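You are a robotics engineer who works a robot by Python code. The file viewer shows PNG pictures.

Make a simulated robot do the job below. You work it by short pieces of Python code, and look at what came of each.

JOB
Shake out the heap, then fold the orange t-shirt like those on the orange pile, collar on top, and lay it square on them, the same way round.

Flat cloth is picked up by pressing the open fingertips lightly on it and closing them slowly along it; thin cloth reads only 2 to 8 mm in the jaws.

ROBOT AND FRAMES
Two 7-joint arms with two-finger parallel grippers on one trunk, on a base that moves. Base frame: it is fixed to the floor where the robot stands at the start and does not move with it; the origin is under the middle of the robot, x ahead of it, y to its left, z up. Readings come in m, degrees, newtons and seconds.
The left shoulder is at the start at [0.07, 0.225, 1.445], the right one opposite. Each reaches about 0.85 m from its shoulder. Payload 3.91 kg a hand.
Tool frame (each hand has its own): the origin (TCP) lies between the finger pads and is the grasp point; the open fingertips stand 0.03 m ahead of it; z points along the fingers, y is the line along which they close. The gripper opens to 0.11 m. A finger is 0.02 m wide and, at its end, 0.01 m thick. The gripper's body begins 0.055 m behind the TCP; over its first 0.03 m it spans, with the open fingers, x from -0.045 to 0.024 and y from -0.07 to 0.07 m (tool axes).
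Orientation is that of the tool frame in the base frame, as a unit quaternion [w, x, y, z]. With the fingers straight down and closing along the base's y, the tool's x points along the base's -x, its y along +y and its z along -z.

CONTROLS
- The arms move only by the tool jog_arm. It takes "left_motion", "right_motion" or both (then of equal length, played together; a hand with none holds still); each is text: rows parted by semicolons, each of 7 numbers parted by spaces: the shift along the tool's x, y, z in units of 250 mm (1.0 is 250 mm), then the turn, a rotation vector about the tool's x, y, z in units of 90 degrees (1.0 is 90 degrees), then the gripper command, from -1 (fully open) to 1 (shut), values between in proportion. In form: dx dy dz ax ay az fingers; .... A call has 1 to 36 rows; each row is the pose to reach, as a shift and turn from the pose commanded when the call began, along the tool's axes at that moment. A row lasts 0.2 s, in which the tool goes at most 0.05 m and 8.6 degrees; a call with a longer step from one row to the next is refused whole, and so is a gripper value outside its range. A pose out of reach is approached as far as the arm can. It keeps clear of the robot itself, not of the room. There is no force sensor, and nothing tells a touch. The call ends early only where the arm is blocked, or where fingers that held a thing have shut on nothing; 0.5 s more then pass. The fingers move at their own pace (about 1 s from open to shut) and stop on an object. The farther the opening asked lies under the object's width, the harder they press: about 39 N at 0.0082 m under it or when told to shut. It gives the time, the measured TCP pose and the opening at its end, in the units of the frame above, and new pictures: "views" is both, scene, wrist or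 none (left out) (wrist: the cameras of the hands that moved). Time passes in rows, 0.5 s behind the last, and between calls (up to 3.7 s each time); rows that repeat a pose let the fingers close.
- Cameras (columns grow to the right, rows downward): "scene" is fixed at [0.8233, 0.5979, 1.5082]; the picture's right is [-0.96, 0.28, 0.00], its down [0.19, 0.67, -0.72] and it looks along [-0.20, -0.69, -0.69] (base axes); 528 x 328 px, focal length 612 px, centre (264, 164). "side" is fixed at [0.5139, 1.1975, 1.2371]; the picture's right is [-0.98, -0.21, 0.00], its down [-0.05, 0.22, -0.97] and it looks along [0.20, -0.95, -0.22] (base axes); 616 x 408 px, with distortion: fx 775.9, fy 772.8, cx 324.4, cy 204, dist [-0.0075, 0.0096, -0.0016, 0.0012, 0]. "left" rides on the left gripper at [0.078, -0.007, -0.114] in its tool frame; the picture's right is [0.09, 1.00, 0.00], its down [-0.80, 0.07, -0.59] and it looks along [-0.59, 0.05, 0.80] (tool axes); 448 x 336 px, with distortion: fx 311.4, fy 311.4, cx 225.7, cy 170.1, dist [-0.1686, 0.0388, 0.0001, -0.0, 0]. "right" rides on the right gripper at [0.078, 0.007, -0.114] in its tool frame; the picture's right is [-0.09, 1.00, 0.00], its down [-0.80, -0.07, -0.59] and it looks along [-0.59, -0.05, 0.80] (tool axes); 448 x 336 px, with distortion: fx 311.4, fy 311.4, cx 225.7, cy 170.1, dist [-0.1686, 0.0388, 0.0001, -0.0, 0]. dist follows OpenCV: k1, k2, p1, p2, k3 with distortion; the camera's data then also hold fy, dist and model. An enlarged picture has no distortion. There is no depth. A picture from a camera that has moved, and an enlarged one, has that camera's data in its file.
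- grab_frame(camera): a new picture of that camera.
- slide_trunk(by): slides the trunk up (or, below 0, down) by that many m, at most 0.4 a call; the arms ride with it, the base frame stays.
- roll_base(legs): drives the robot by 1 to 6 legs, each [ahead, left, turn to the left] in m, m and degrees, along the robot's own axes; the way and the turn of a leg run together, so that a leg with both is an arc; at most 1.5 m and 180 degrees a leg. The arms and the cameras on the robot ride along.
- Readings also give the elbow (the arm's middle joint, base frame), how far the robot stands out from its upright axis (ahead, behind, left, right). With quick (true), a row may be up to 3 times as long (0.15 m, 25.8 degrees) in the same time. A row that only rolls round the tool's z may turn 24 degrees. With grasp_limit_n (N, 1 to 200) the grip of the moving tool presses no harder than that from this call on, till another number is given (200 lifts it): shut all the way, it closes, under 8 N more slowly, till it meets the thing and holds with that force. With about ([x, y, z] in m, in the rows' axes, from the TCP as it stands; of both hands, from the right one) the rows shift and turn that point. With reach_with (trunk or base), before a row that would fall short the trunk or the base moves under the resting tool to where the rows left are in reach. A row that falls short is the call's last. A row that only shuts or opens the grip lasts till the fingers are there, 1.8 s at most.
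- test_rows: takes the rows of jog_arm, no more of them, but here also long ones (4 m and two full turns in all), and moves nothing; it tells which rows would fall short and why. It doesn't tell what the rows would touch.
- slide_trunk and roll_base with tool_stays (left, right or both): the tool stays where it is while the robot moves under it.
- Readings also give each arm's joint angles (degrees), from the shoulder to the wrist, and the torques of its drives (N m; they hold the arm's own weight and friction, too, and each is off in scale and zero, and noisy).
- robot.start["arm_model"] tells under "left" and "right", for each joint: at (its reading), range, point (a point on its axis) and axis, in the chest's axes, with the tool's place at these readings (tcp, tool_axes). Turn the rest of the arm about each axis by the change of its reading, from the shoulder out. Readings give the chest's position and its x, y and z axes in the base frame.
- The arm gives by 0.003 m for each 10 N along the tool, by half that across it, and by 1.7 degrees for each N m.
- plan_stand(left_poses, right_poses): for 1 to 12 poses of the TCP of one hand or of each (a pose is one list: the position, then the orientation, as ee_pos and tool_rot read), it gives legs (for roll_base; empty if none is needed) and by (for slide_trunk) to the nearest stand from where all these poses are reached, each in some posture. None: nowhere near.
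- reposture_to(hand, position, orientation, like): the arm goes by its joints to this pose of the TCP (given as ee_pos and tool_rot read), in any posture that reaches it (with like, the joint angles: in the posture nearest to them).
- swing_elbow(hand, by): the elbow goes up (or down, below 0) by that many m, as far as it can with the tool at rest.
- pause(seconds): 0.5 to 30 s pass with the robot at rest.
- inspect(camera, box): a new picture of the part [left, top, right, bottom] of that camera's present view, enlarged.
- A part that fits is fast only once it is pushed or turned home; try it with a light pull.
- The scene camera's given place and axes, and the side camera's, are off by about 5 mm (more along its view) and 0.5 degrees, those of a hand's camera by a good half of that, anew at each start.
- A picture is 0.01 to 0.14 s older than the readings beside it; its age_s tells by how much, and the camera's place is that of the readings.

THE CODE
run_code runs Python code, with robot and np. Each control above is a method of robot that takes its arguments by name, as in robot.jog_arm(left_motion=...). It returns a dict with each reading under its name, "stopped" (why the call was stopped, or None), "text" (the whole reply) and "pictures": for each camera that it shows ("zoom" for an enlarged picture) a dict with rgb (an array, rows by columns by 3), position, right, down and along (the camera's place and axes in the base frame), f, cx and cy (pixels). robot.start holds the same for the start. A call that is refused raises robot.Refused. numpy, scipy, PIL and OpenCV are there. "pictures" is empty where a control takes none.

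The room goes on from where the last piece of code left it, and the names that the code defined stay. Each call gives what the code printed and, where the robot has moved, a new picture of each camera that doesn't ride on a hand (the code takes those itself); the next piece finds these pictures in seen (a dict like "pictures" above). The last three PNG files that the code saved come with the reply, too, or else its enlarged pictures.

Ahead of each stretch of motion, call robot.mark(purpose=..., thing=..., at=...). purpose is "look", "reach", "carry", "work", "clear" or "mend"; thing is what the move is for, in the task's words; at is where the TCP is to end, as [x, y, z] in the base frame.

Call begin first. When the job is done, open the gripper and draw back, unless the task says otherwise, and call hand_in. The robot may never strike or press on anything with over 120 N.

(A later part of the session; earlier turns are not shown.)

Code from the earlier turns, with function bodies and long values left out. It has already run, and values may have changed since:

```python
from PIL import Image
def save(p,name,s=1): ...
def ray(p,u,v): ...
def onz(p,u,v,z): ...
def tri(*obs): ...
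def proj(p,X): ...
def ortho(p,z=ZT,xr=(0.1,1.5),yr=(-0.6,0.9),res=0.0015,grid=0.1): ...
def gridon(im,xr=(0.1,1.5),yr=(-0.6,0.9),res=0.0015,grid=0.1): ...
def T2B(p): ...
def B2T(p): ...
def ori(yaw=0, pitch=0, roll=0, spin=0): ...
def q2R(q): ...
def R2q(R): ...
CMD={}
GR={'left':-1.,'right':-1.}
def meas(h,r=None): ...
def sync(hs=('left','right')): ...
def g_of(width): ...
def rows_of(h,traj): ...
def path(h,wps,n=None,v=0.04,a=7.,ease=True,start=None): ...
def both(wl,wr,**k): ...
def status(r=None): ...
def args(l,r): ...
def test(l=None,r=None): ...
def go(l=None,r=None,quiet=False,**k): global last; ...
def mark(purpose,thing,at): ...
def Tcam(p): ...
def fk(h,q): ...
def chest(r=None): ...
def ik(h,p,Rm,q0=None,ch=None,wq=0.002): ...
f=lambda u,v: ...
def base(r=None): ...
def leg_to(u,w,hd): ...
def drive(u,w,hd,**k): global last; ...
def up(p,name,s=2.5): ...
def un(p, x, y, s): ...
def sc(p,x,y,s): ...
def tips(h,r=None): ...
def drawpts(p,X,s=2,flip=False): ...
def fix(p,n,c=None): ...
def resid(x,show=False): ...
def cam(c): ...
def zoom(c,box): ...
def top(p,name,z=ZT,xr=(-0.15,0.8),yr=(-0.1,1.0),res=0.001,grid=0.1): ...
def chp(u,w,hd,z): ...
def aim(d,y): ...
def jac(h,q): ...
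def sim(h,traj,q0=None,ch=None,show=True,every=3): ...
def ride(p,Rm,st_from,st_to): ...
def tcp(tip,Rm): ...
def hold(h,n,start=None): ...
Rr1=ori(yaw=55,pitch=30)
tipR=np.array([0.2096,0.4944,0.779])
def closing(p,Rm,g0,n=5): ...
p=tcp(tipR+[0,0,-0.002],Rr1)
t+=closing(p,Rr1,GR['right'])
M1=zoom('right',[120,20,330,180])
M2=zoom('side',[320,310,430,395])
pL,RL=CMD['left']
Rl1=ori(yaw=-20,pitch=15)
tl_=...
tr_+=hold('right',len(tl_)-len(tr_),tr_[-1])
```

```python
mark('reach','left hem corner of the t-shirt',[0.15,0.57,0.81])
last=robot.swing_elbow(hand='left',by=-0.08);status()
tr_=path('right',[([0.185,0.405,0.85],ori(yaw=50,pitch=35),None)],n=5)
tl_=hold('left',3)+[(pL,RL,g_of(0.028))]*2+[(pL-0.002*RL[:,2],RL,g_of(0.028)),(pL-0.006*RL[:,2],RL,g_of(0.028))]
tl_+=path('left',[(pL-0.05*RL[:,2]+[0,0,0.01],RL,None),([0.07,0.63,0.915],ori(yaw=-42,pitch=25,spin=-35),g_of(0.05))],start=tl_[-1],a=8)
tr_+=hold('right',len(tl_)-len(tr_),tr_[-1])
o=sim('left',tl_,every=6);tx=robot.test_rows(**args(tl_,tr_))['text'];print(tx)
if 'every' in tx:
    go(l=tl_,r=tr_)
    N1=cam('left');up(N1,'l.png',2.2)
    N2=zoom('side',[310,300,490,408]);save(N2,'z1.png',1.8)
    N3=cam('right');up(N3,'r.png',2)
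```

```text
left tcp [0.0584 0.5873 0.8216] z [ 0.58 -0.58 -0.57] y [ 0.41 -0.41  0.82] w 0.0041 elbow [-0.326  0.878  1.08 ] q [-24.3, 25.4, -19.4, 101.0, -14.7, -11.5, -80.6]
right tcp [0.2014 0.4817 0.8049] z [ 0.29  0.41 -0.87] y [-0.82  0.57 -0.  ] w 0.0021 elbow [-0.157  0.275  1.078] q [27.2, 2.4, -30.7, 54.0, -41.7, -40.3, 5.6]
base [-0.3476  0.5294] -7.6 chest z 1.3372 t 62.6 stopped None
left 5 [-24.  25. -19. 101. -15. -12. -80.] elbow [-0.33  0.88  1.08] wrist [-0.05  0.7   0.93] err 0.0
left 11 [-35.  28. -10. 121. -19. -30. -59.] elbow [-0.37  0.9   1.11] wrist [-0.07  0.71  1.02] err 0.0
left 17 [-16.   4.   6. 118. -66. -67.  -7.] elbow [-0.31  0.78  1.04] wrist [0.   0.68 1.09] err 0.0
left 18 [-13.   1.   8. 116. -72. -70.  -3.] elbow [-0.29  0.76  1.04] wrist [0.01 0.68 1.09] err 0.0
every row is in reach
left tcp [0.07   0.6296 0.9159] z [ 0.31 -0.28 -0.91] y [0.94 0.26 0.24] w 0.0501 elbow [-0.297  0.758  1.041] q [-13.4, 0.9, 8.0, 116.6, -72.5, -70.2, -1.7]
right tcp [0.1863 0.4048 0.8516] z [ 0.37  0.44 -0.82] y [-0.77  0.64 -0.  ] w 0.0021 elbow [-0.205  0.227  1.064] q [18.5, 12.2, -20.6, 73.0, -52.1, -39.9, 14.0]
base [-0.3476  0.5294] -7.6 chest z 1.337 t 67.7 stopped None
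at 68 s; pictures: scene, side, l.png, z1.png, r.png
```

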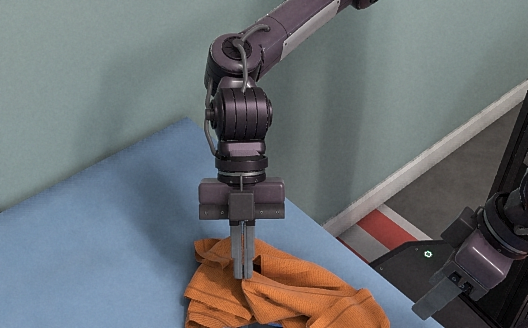

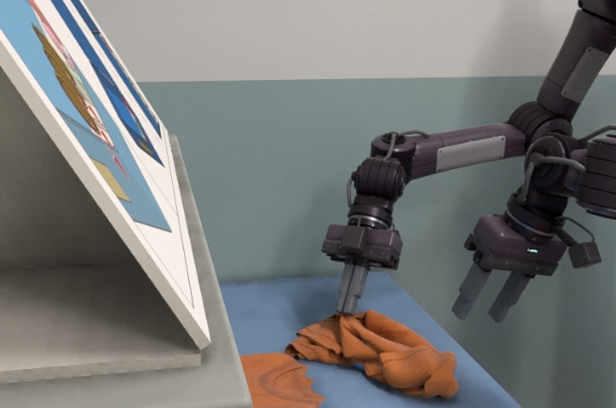

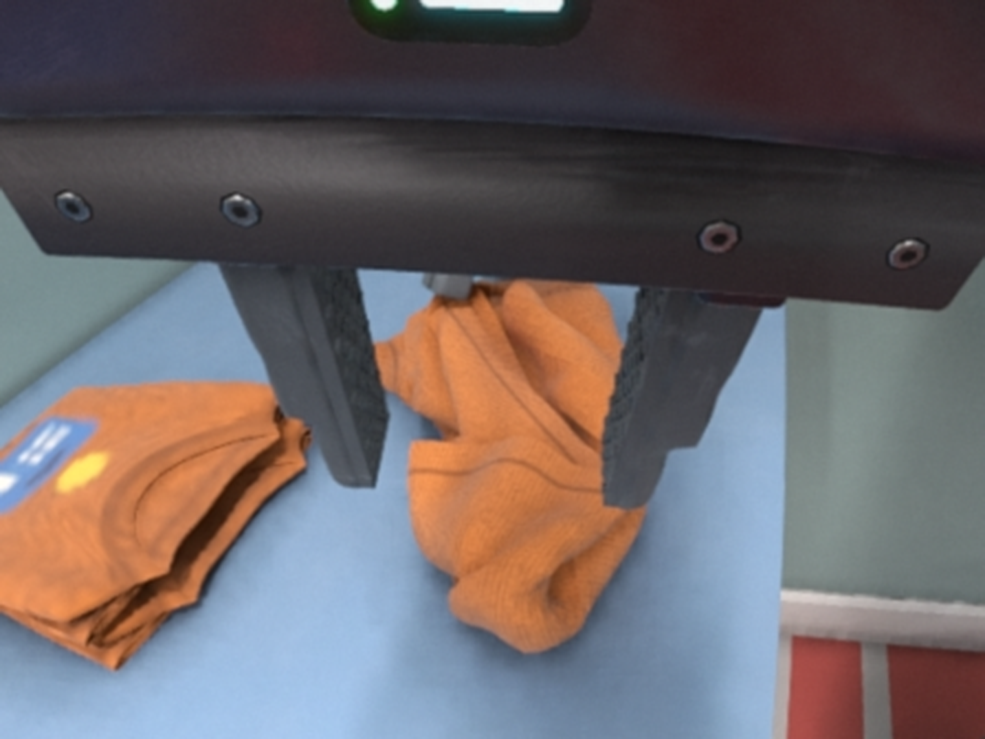

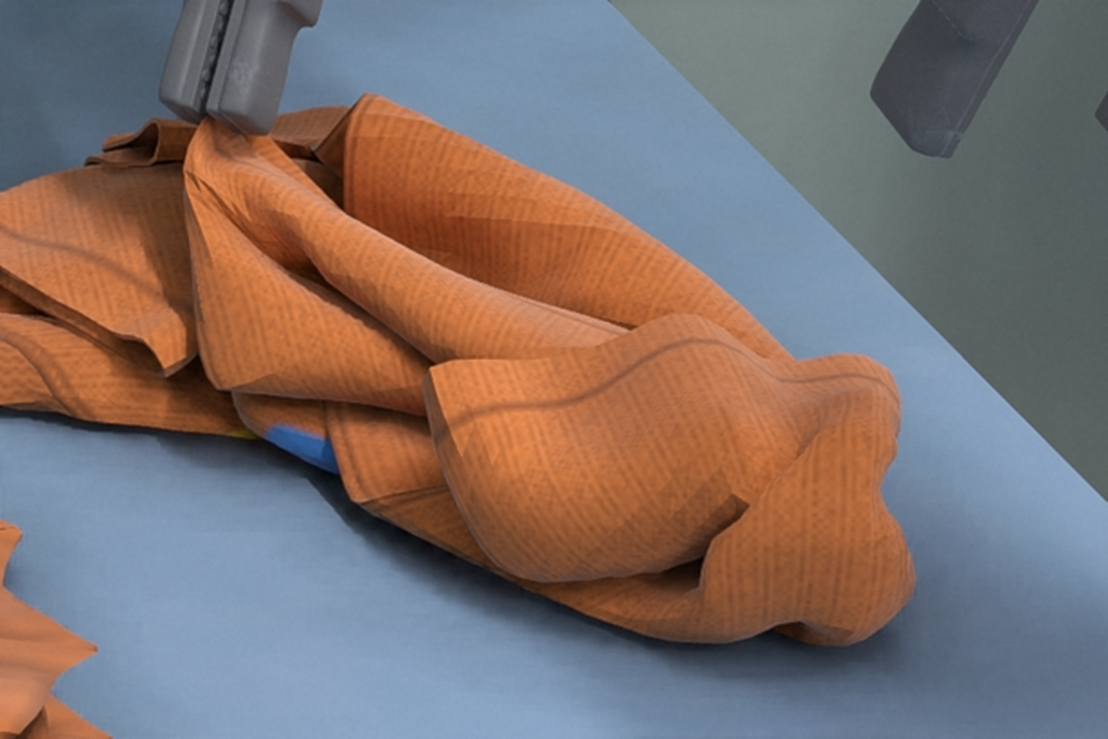

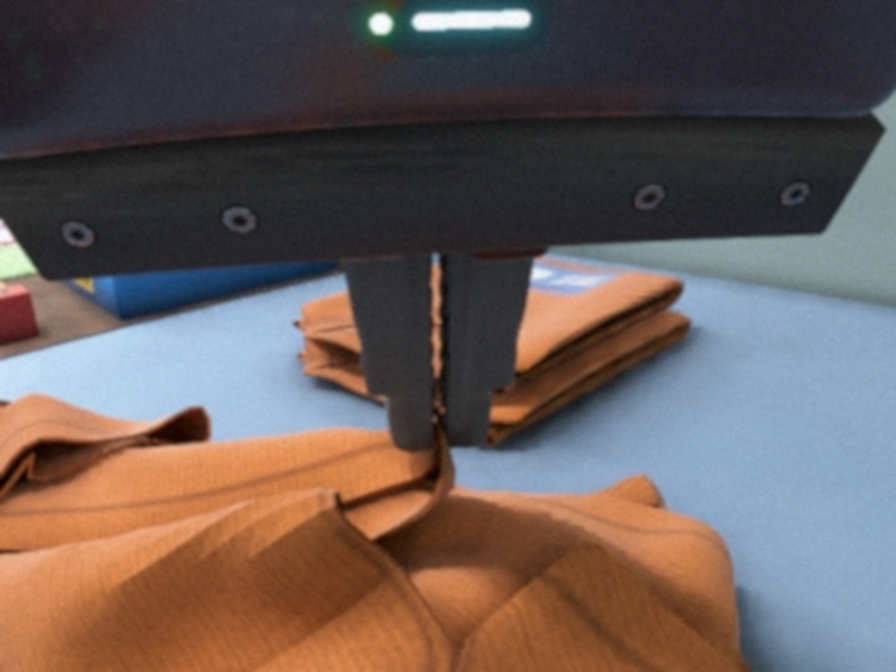

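```python
N4=zoom('left',[195,75,295,150]);up(N4,'l.png',2.4)
N5=zoom('right',[320,95,448,160]);up(N5,'r.png',2.4)
N6=zoom('side',[365,340,445,400]);save(N6,'z1.png',1.8)
```

```text
at 68 s; pictures: l.png, r.png, z1.png
```

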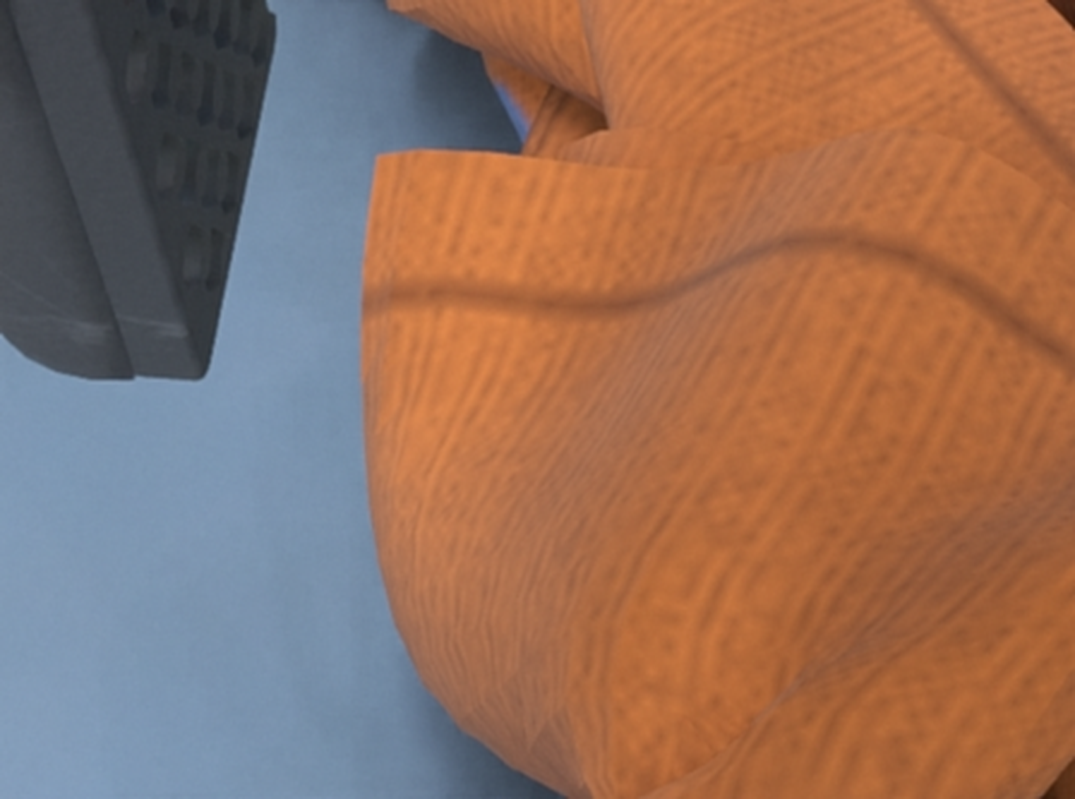

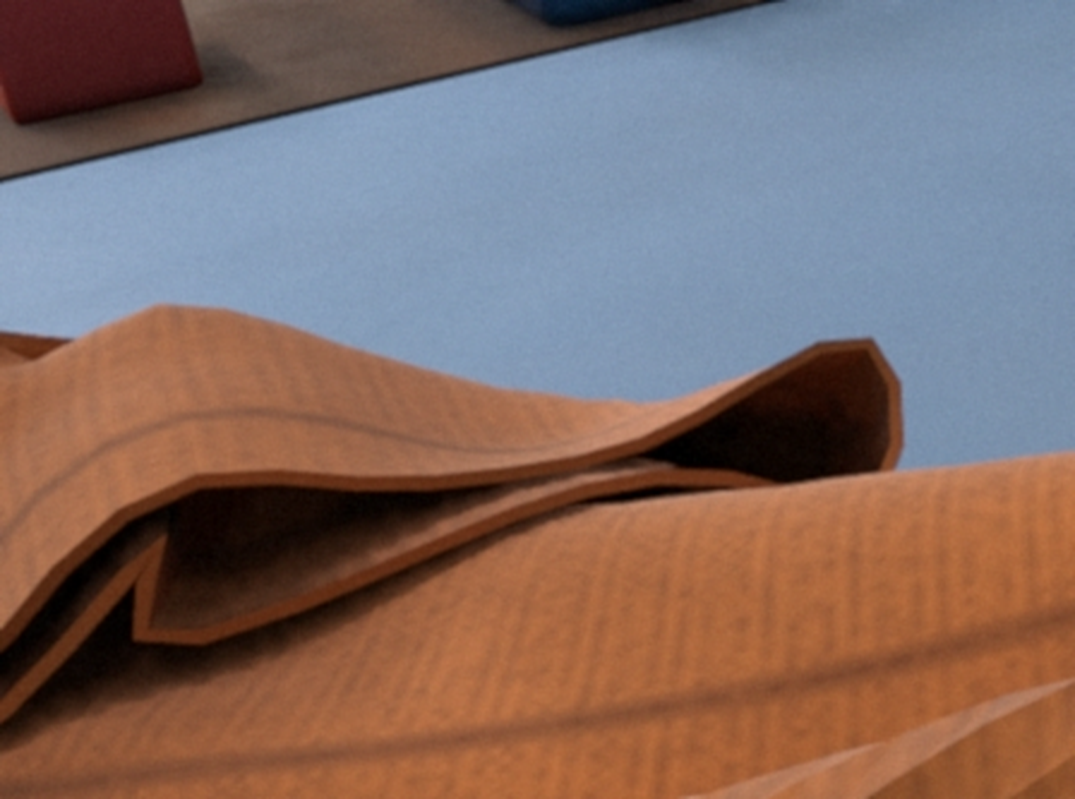

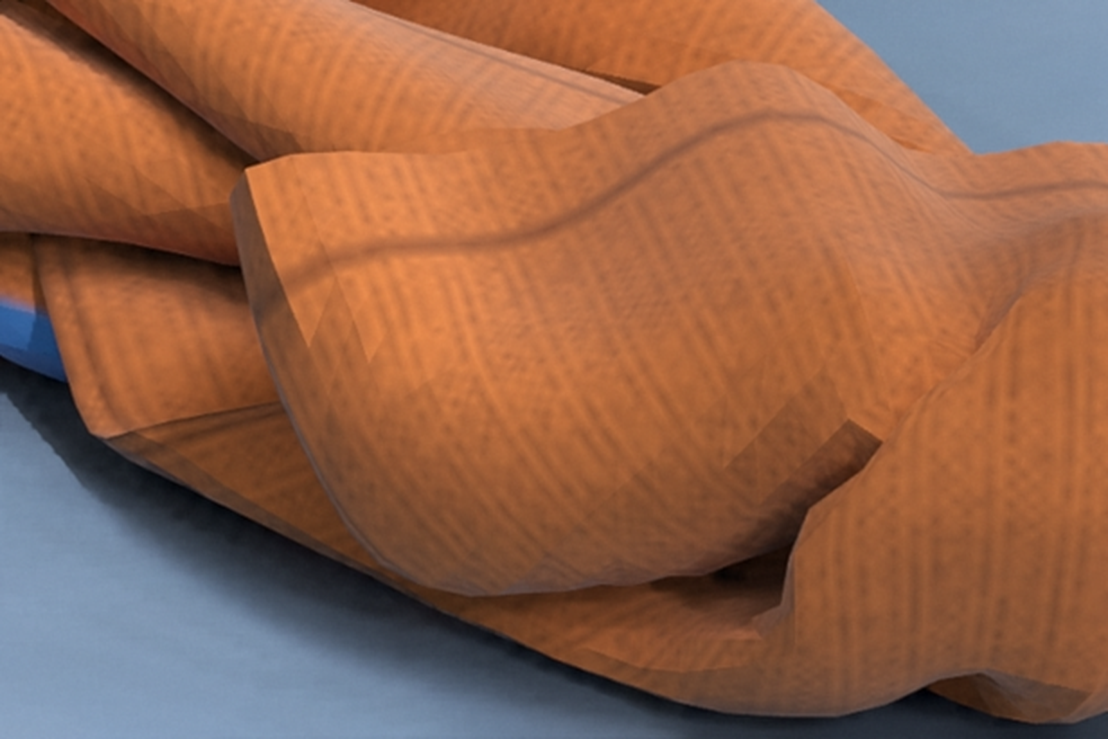

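```python
print('tip',tri(un(N4,379,156,2.4),un(N5,872,340,2.4),sc(N6,246,169,1.8)))
print('stitch at seam',tri(un(N4,368,300,2.4),sc(N6,290,280,1.8)))
print('stitch valley',tri(un(N4,620,305,2.4),sc(N6,530,238,1.8)))
print('stitch peak',tri(un(N4,830,240,2.4),sc(N6,780,116,1.8),un(N5,240,412,2.4)))
print('edge valley',tri(un(N4,640,170,2.4),un(N5,600,452,2.4)))
print('lower seam',onz(*sc(N6,100,437,1.8),0.772),onz(*un(N4,530,135,2.4),0.772),onz(*un(N4,470,740,2.4),0.78),onz(*sc(N6,400,575,1.8),0.78))
print(tips('right').mean(0))
```

```text
tip (array([0.174 , 0.5226, 0.805 ]), [0.0009, 0.001, 0.0013])
stitch at seam (array([0.1718, 0.536 , 0.7982]), [0.0, 0.0])
stitch valley (array([0.1443, 0.5366, 0.8008]), [0.0001, 0.0001])
stitch peak (array([0.1202, 0.5385, 0.8123]), [0.0004, 0.0043, 0.004])
edge valley (array([0.1479, 0.5207, 0.8031]), [0.0003, 0.0003])
lower seam [0.1876 0.516  0.772 ] [0.186  0.4804 0.772 ] [0.1505 0.5702 0.78  ] [0.1703 0.5724 0.78  ]
[0.1974 0.418  0.827 ]
at 68 s; pictures: none, as the robot has not moved
```

```python
Rl1=ori(yaw=-88,pitch=4);tipL=np.array([0.162,0.536,0.781])
t=path('left',[(tcp(tipL+[0.0,0.008,0.06],Rl1),Rl1,g_of(0.05))],ease=True)
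t+=path('left',[(tcp(tipL,Rl1),Rl1,None)],start=t[-1],v=0.02,ease=False)
o=sim('left',t,every=2);tx=robot.test_rows(**args(t,None))['text'];print(tx)
if 'every' in tx:
    go(l=t)
    N4=zoom('left',[130,40,320,180]);up(N4,'l.png',2.2)
    N5=zoom('right',[320,95,448,190]);up(N5,'r.png',2.2)
    N6=zoom('side',[350,330,440,400]);save(N6,'z1.png',1.6)
```

```text
left 1 [ -3.  -4.   7. 105. -80. -80.   0.] elbow [-0.24  0.72  1.04] wrist [0.05 0.65 1.08] err 0.0
left 3 [ 12.  -7.   3.  84. -78. -90.  -2.] elbow [-0.17  0.7   1.05] wrist [0.12 0.59 1.07] err 0.0
left 5 [ 22.  -6.  -2.  69. -72. -91.  -4.] elbow [-0.12  0.69  1.07] wrist [0.16 0.56 1.06] err 0.0
left 7 [ 23.  -0. -12.  65. -65. -81.  -4.] elbow [-0.12  0.72  1.07] wrist [0.16 0.56 1.03] err 0.0
left 9 [ 24.   3. -19.  61. -57. -74.  -7.] elbow [-0.11  0.73  1.07] wrist [0.16 0.55 1.  ] err 0.0
every row is in reach
left tcp [0.1624 0.538  0.812 ] z [ 0.   -0.07 -1.  ] y [ 1.    0.04 -0.  ] w 0.0501 elbow [-0.125  0.725  1.063] q [20.8, 0.6, -15.7, 64.2, -52.0, -77.5, -13.9]
right tcp [0.1862 0.4045 0.8516] z [ 0.37  0.44 -0.82] y [-0.77  0.64 -0.  ] w 0.0021 elbow [-0.206  0.226  1.063] q [18.4, 12.3, -20.6, 73.3, -52.1, -40.0, 14.1]
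base [-0.3476  0.5294] -7.6 chest z 1.3369 t 70.4 stopped None
at 70 s; pictures: scene, side, l.png, r.png, z1.png
```

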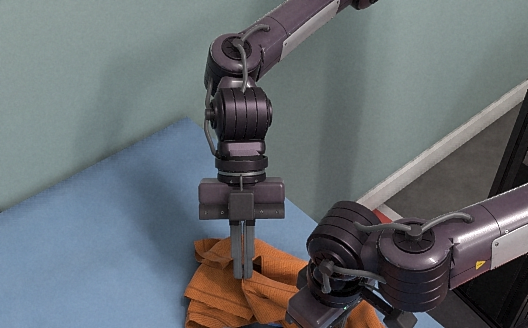

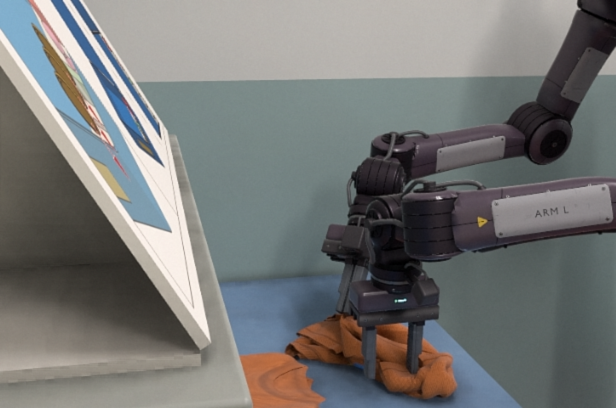

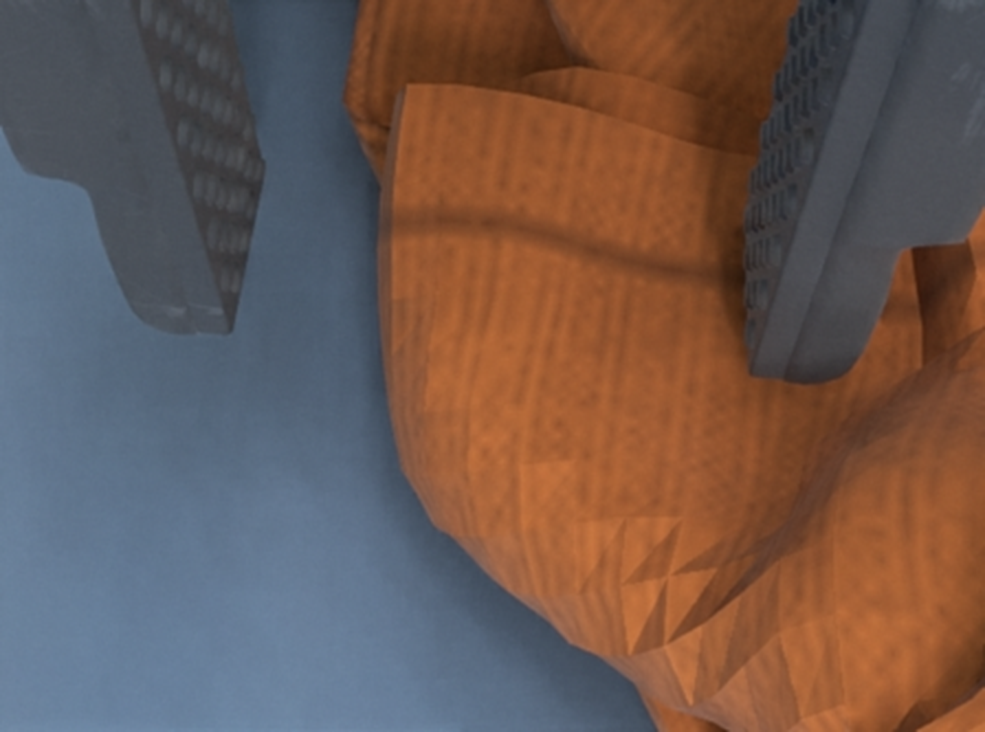

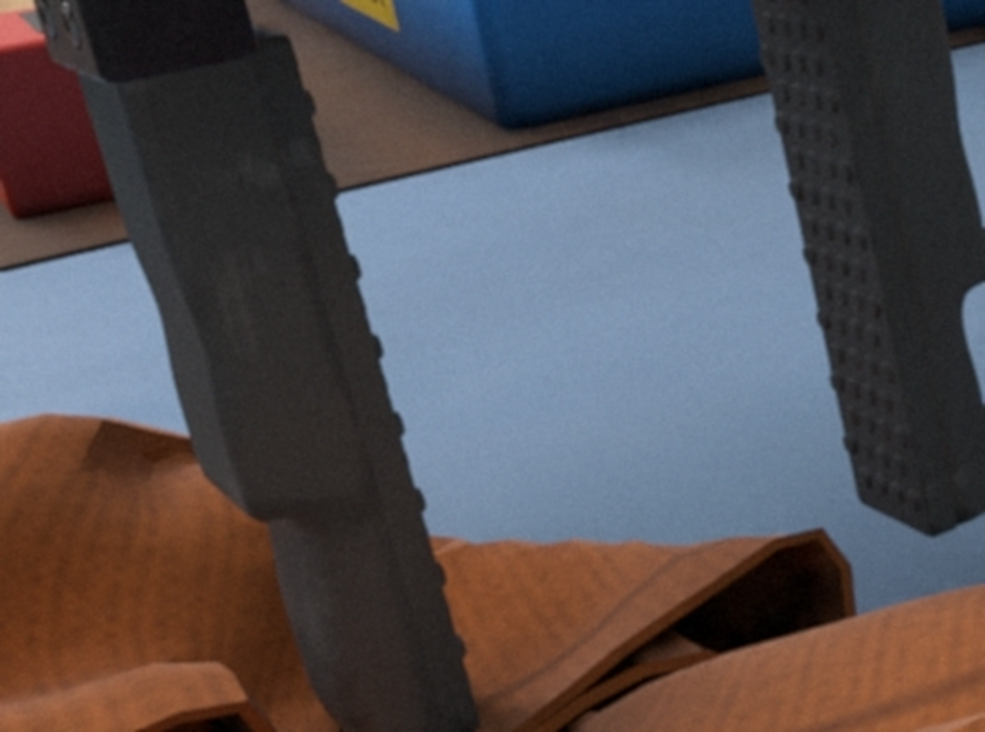

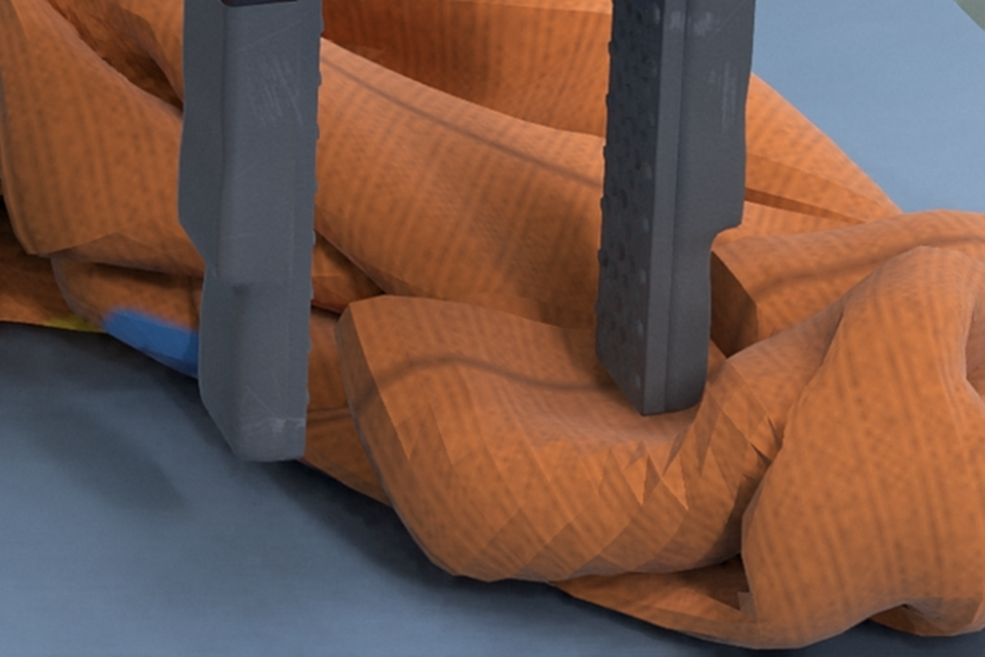

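```python
def closing(p,Rm,g0,n=7,dp=(0,0,0)):
    gs=list(np.linspace(g0,0.95,n+1)[1:]);dp=np.array(dp,float)
    return [(p+dp*(k+1)/n+np.array([0,0,0.0003*(k%2)]),Rm,float(g)) for k,g in enumerate(gs)]+[(p+dp,Rm,1.0)]*2
p=tcp(tipL+[0,0,-0.006],Rl1)
t=[(p,Rl1,GR['left'])]+closing(p,Rl1,GR['left'])
go(l=t)
N4=zoom('left',[130,40,320,180]);up(N4,'l.png',2.2)
N6=zoom('side',[350,330,440,400]);save(N6,'z1.png',1.6)
```

```text
left tcp [0.1628 0.5376 0.8062] z [-0.   -0.07 -1.  ] y [ 1.    0.04 -0.  ] w 0.0039 elbow [-0.122  0.726  1.064] q [21.3, 1.0, -16.9, 62.9, -50.8, -76.4, -14.2]
right tcp [0.1864 0.4044 0.8517] z [ 0.37  0.44 -0.82] y [-0.77  0.64 -0.  ] w 0.0021 elbow [-0.206  0.226  1.063] q [18.4, 12.3, -20.6, 73.3, -52.1, -40.0, 14.1]
base [-0.3476  0.5294] -7.6 chest z 1.3369 t 78.7 stopped None
at 79 s; pictures: scene, side, l.png, z1.png
```

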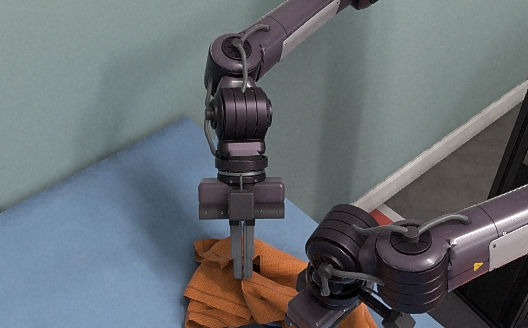

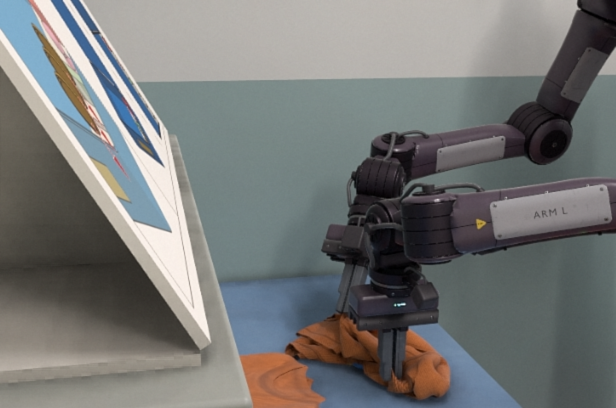

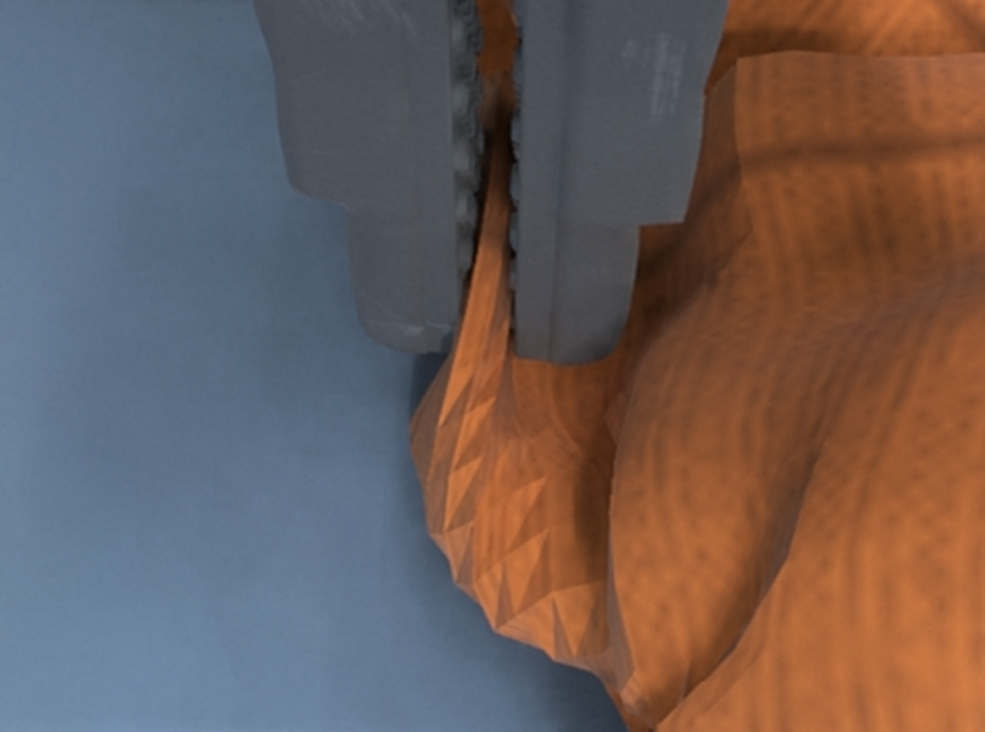

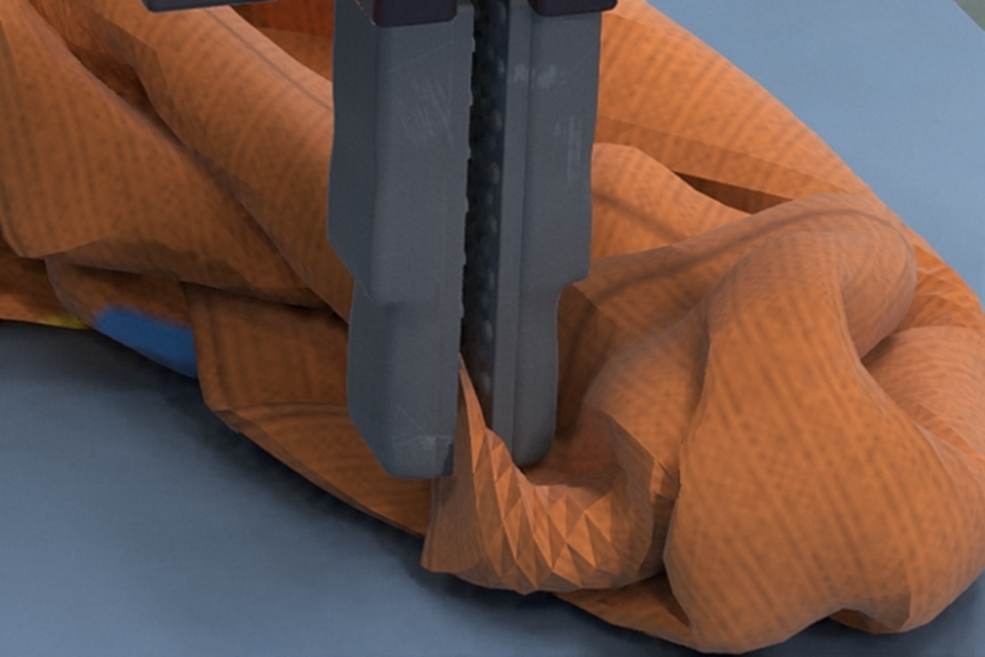

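```python
RLh=ori(yaw=-20,pitch=62,spin=-85);RRh=ori(yaw=10,pitch=62,spin=-75)
wl=[(tcp([0.17,0.555,0.90],ori(yaw=-50,pitch=22,spin=-42)),ori(yaw=-50,pitch=22,spin=-42),None),(tcp([0.24,0.54,1.24],RLh),RLh,None)]
wr=[(tcp([0.19,0.37,0.93],ori(yaw=35,pitch=40,spin=-25)),ori(yaw=35,pitch=40,spin=-25),None),(tcp([0.24,0.32,1.24],RRh),RRh,None)]
tl_,tr_=both(wl,wr,v=0.04,a=7.5)
print(len(tl_),[round(float(np.linalg.norm(a[0]+.03*a[1][:,2]-b[0]-.03*b[1][:,2])),3) for a,b in zip(tl_,tr_)])
sim('left',tl_);sim('right',tr_);print(robot.test_rows(**args(tl_,tr_))['text'])
```

```text
18 [0.136, 0.144, 0.156, 0.167, 0.176, 0.183, 0.188, 0.194, 0.199, 0.204, 0.208, 0.212, 0.215, 0.218, 0.22, 0.22, 0.22, 0.22]
left 2 [ 14.   1.  -7.  80. -62. -78. -13.] elbow [-0.16  0.73  1.05] wrist [0.14 0.59 1.05] err 0.0
left 5 [ 10.  -8.   6.  97. -78. -82. -13.] elbow [-0.18  0.7   1.05] wrist [0.11 0.62 1.12] err 0.0
left 8 [ 10. -15.   9. 110. -83. -88. -15.] elbow [-0.19  0.66  1.05] wrist [0.08 0.62 1.19] err 0.0
left 11 [ 13. -18.   8. 118. -83. -90. -20.] elbow [-0.17  0.64  1.06] wrist [0.06 0.62 1.25] err 0.0
left 14 [ 21. -16.   6. 122. -83. -90. -19.] elbow [-0.14  0.65  1.07] wrist [0.06 0.61 1.31] err 0.0
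left 17 [ 29. -10.   1. 122. -82. -87. -15.] elbow [-0.1   0.67  1.09] wrist [0.06 0.61 1.34] err 0.0
right 2 [ 13.  12. -13.  82. -54. -44.  27.] elbow [-0.23  0.23  1.05] wrist [0.1  0.3  1.04] err 0.0
right 5 [  9.   8.  -4.  94. -60. -52.  47.] elbow [-0.25  0.25  1.05] wrist [0.08 0.29 1.09] err 0.0
right 8 [  8.   2.   6. 104. -67. -55.  66.] elbow [-0.25  0.28  1.04] wrist [0.06 0.27 1.14] err 0.0
right 11 [ 12.  -5.  13. 112. -74. -60.  87.] elbow [-0.23  0.31  1.05] wrist [0.05 0.27 1.2 ] err 0.0
right 14 [ 22.  -8.  14. 116. -82. -68. 116.] elbow [-0.17  0.31  1.07] wrist [0.04 0.27 1.28] err 0.0
right 17 [ 38.  20.  -7. 116. -83. -59. 165.] elbow [-0.13  0.17  1.13] wrist [0.05 0.29 1.34] err 0.0
every row is in reach
at 79 s; pictures: scene, side
```

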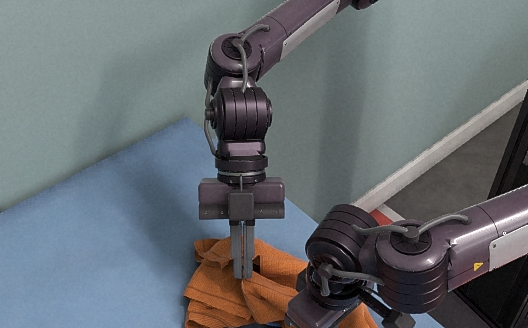

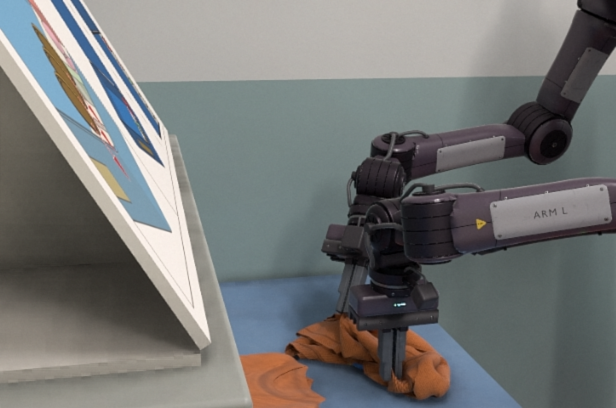

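```python
def mk(h,lst,start): return [(tcp(p,Rm),Rm,None) for p,Rm in lst]
c_,Rc_=chest()
for dz in (0.0,0.11):
    RLh=ori(yaw=-18,pitch=80,spin=-80);RRh=ori(yaw=2,pitch=80,spin=-65)
    sl_=(CMD['left'][0]+[0,0,dz],CMD['left'][1],1.);sr_=(CMD['right'][0]+[0,0,dz],CMD['right'][1],1.)
    a=mk('left',[([0.19,0.555,0.90+dz],ori(yaw=-25,pitch=40,spin=-65)),([0.26,0.54,1.24],RLh)],sl_)
    b=mk('right',[([0.21,0.37,0.92+dz],ori(yaw=20,pitch=52,spin=-15)),([0.26,0.32,1.24],RRh)],sr_)
    n=max(len(path('left',a,start=sl_)),len(path('right',b,start=sr_)))
    print(dz,n);sim('left',path('left',a,start=sl_,n=n),ch=(c_+[0,0,dz],Rc_));sim('right',path('right',b,start=sr_,n=n),ch=(c_+[0,0,dz],Rc_))
```

```text
0.0 19
left 2 [ 14.  10. -22.  80. -47. -69. -13.] elbow [-0.15  0.77  1.05] wrist [0.13 0.58 1.02] err 0.0
left 5 [  9.  23. -30.  98. -32. -59. -14.] elbow [-0.17  0.84  1.06] wrist [0.08 0.6  1.05] err 0.0
left 8 [  8.  34. -37. 110. -12. -54. -19.] elbow [-0.18  0.89  1.09] wrist [0.05 0.62 1.09] err 0.0
left 11 [ 12.  40. -43. 119.   2. -55. -27.] elbow [-0.16  0.91  1.11] wrist [0.04 0.62 1.14] err 0.0
left 14 [ 19.  42. -45. 125.  12. -56. -35.] elbow [-0.13  0.92  1.12] wrist [0.04 0.61 1.2 ] err 0.0
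left 17 [ 29.  40. -44. 127.  14. -58. -40.] elbow [-0.1   0.91  1.13] wrist [0.05 0.61 1.27] err 0.0
left 18 [ 30.  39. -43. 127.  13. -58. -40.] elbow [-0.09  0.9   1.14] wrist [0.05 0.61 1.28] err 0.0
right 2 [ 11.  13. -17.  81. -44. -39.  19.] elbow [-0.24  0.23  1.05] wrist [0.09 0.31 1.01] err 0.0
right 5 [  3.  11. -12.  93. -33. -39.  25.] elbow [-0.28  0.24  1.04] wrist [0.06 0.31 1.03] err 0.0
right 8 [ -3.   7.  -8. 103. -25. -40.  32.] elbow [-0.31  0.26  1.04] wrist [0.04 0.3  1.07] err 0.0
right 11 [ -5.   1.  -2. 111. -25. -40.  43.] elbow [-0.31  0.3   1.04] wrist [0.03 0.3  1.11] err 0.0
right 14 [ -2.  -7.  -0. 118. -20. -44.  52.] elbow [-0.29  0.33  1.04] wrist [0.03 0.3  1.18] err 0.0
right 17 [  7. -13.  -5. 122.  -3. -52.  53.] elbow [-0.24  0.36  1.05] wrist [0.04 0.31 1.26] err 0.0
right 18 [  9. -13.  -6. 122.   2. -53.  52.] elbow [-0.23  0.36  1.05] wrist [0.04 0.31 1.28] err 0.0
0.11 19
left 2 [ 15.   8. -21.  77. -48. -70. -13.] elbow [-0.15  0.76  1.16] wrist [0.13 0.57 1.13] err 0.0
left 5 [ 10.  19. -27.  94. -37. -62. -13.] elbow [-0.17  0.82  1.17] wrist [0.09 0.6  1.15] err 0.0
left 8 [  7.  30. -35. 106. -20. -54. -17.] elbow [-0.18  0.88  1.19] wrist [0.06 0.61 1.18] err 0.0
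left 11 [ 10.  38. -44. 113.   3. -51. -27.] elbow [-0.17  0.91  1.21] wrist [0.04 0.62 1.21] err 0.0
left 14 [ 15.  41. -51. 117.  21. -47. -40.] elbow [-0.15  0.92  1.22] wrist [0.04 0.61 1.24] err 0.0
left 17 [ 20.  39. -53. 118.  31. -43. -50.] elbow [-0.13  0.91  1.22] wrist [0.05 0.61 1.27] err 0.0
left 18 [ 21.  39. -53. 118.  32. -42. -51.] elbow [-0.13  0.9   1.22] wrist [0.05 0.61 1.28] err 0.0
right 2 [ 11.  13. -16.  82. -45. -39.  20.] elbow [-0.24  0.23  1.16] wrist [0.09 0.31 1.13] err 0.0
right 5 [  3.  11. -12.  94. -34. -40.  26.] elbow [-0.28  0.24  1.15] wrist [0.06 0.31 1.15] err 0.0
right 8 [ -3.   7.  -9. 102. -24. -39.  32.] elbow [-0.31  0.26  1.15] wrist [0.04 0.3  1.17] err 0.0
right 11 [ -6.   1.  -3. 108. -23. -36.  41.] elbow [-0.32  0.29  1.15] wrist [0.03 0.3  1.2 ] err 0.0
right 14 [ -6.  -6.  -1. 112. -18. -34.  48.] elbow [-0.31  0.33  1.15] wrist [0.03 0.3  1.23] err 0.0
right 17 [ -3. -14.  -1. 115.  -9. -35.  52.] elbow [-0.29  0.37  1.16] wrist [0.04 0.31 1.27] err 0.0
right 18 [ -3. -16.  -2. 115.  -7. -35.  52.] elbow [-0.29  0.38  1.16] wrist [0.04 0.31 1.28] err 0.0
at 79 s; pictures: none, as the robot has not moved
```

```python
a=mk('left',[([0.19,0.555,0.90],ori(yaw=-27,pitch=39,spin=-63)),([0.26,0.535,1.24],RLh)],None)
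b=mk('right',[([0.21,0.37,0.92],ori(yaw=20,pitch=52,spin=-15)),([0.26,0.315,1.24],RRh)],None)
tl_,tr_=both(a,b)
tx=robot.test_rows(**args(tl_,tr_))['text'];print(tx)
if 'every' in tx:
    mark('work','shake out the t-shirt',tl_[-1][0])
    go(l=tl_,r=tr_)
    Q1=cam('left');Q2=cam('right')
    Image.fromarray(np.hstack([np.rot90(Q1['rgb'],1),np.rot90(Q2['rgb'],1)])).resize((1344,896)).save('l.png')
    save(cam('scene'),'s.png',2)
```

```text
every row is in reach
left tcp [0.2332 0.5451 1.2465] z [ 0.94 -0.3  -0.17] y [0.22 0.12 0.97] w 0.0037 elbow [-0.086  0.9    1.137] q [31.4, 38.7, -45.2, 126.7, 16.4, -59.4, -41.9]
right tcp [0.2305 0.3136 1.2468] z [ 0.98  0.03 -0.17] y [0.14 0.43 0.89] w 0.0021 elbow [-0.235  0.324  1.047] q [9.6, -6.4, -7.1, 123.5, -1.2, -53.5, 60.5]
base [-0.3476  0.5294] -7.6 chest z 1.3367 t 83.7 stopped None
at 85 s; pictures: scene, side, l.png, s.png
```

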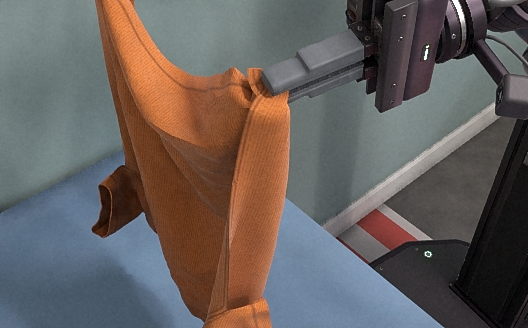

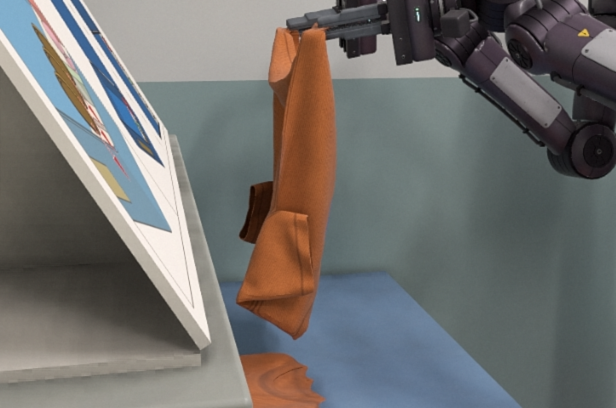

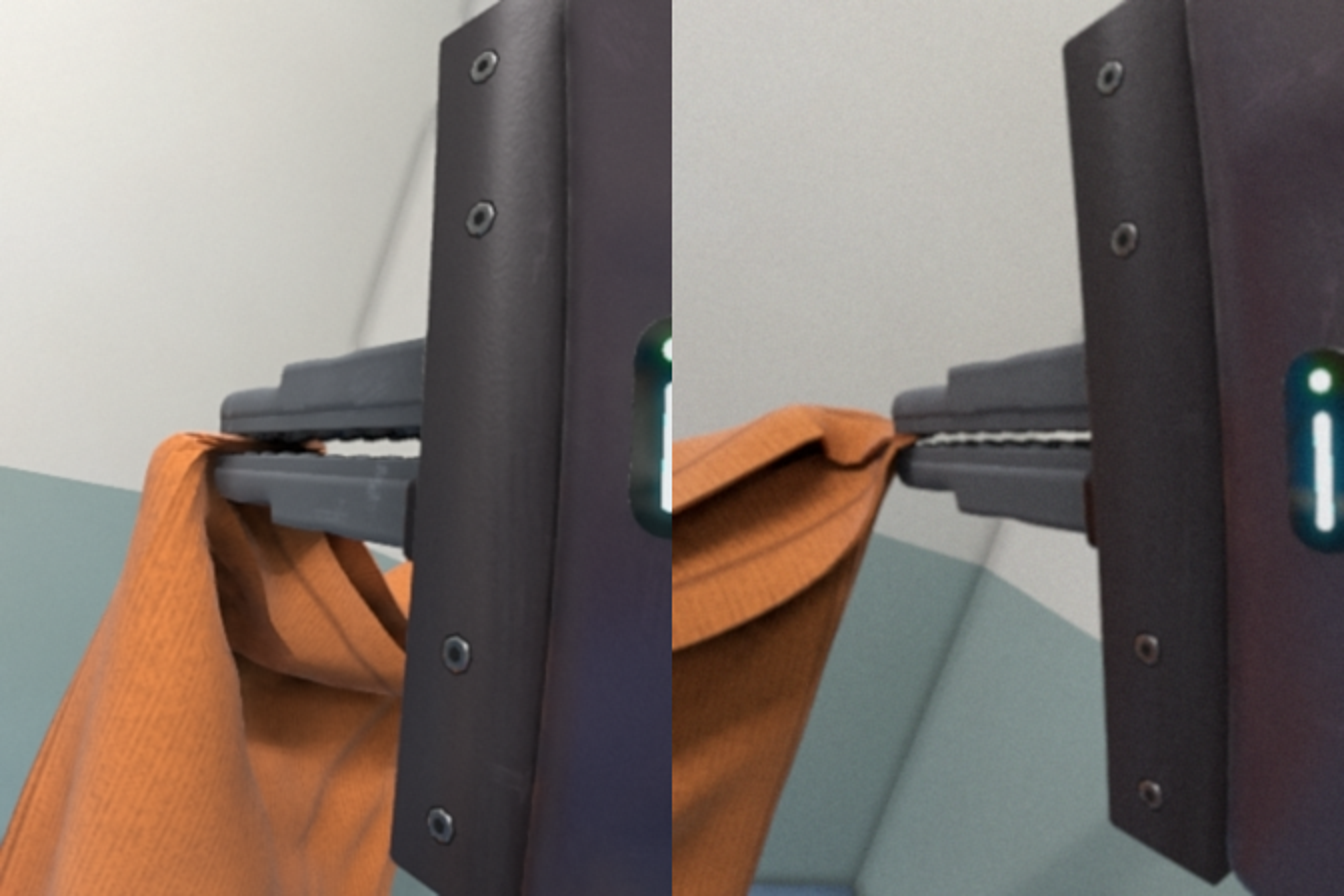

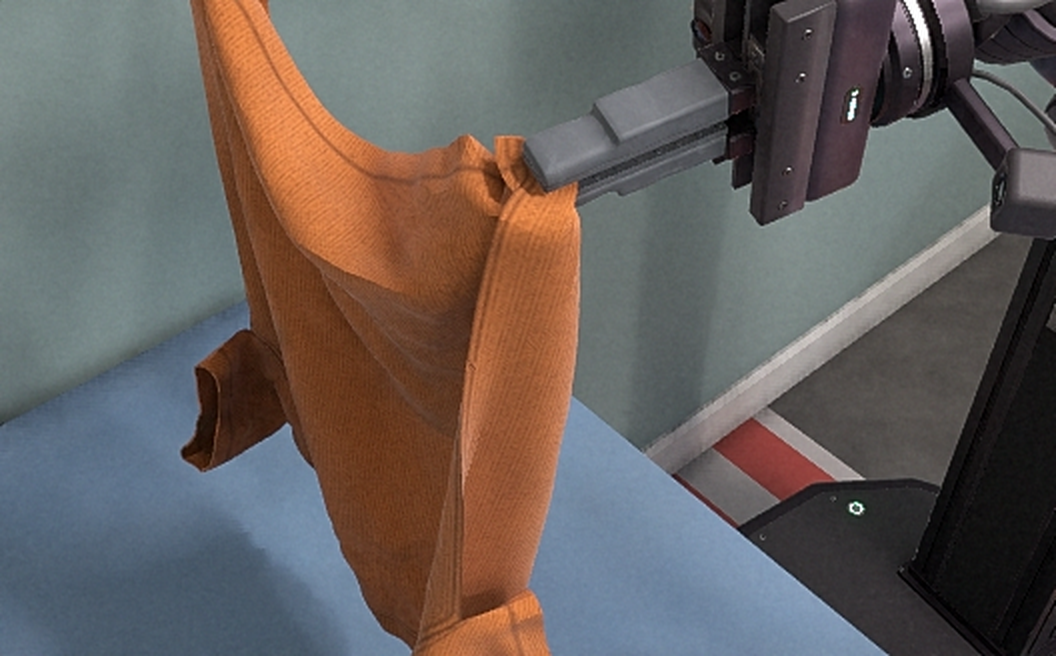

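```python
Q3=zoom('right',[170,70,290,160]);save(Q3,'r.png',2)
Q4=zoom('side',[255,5,365,105]);save(Q4,'z1.png',1.8)
Q5=zoom('scene',[100,0,300,150]);save(Q5,'z2.png',2)
```

```text
at 89 s; pictures: r.png, z1.png, z2.png
```

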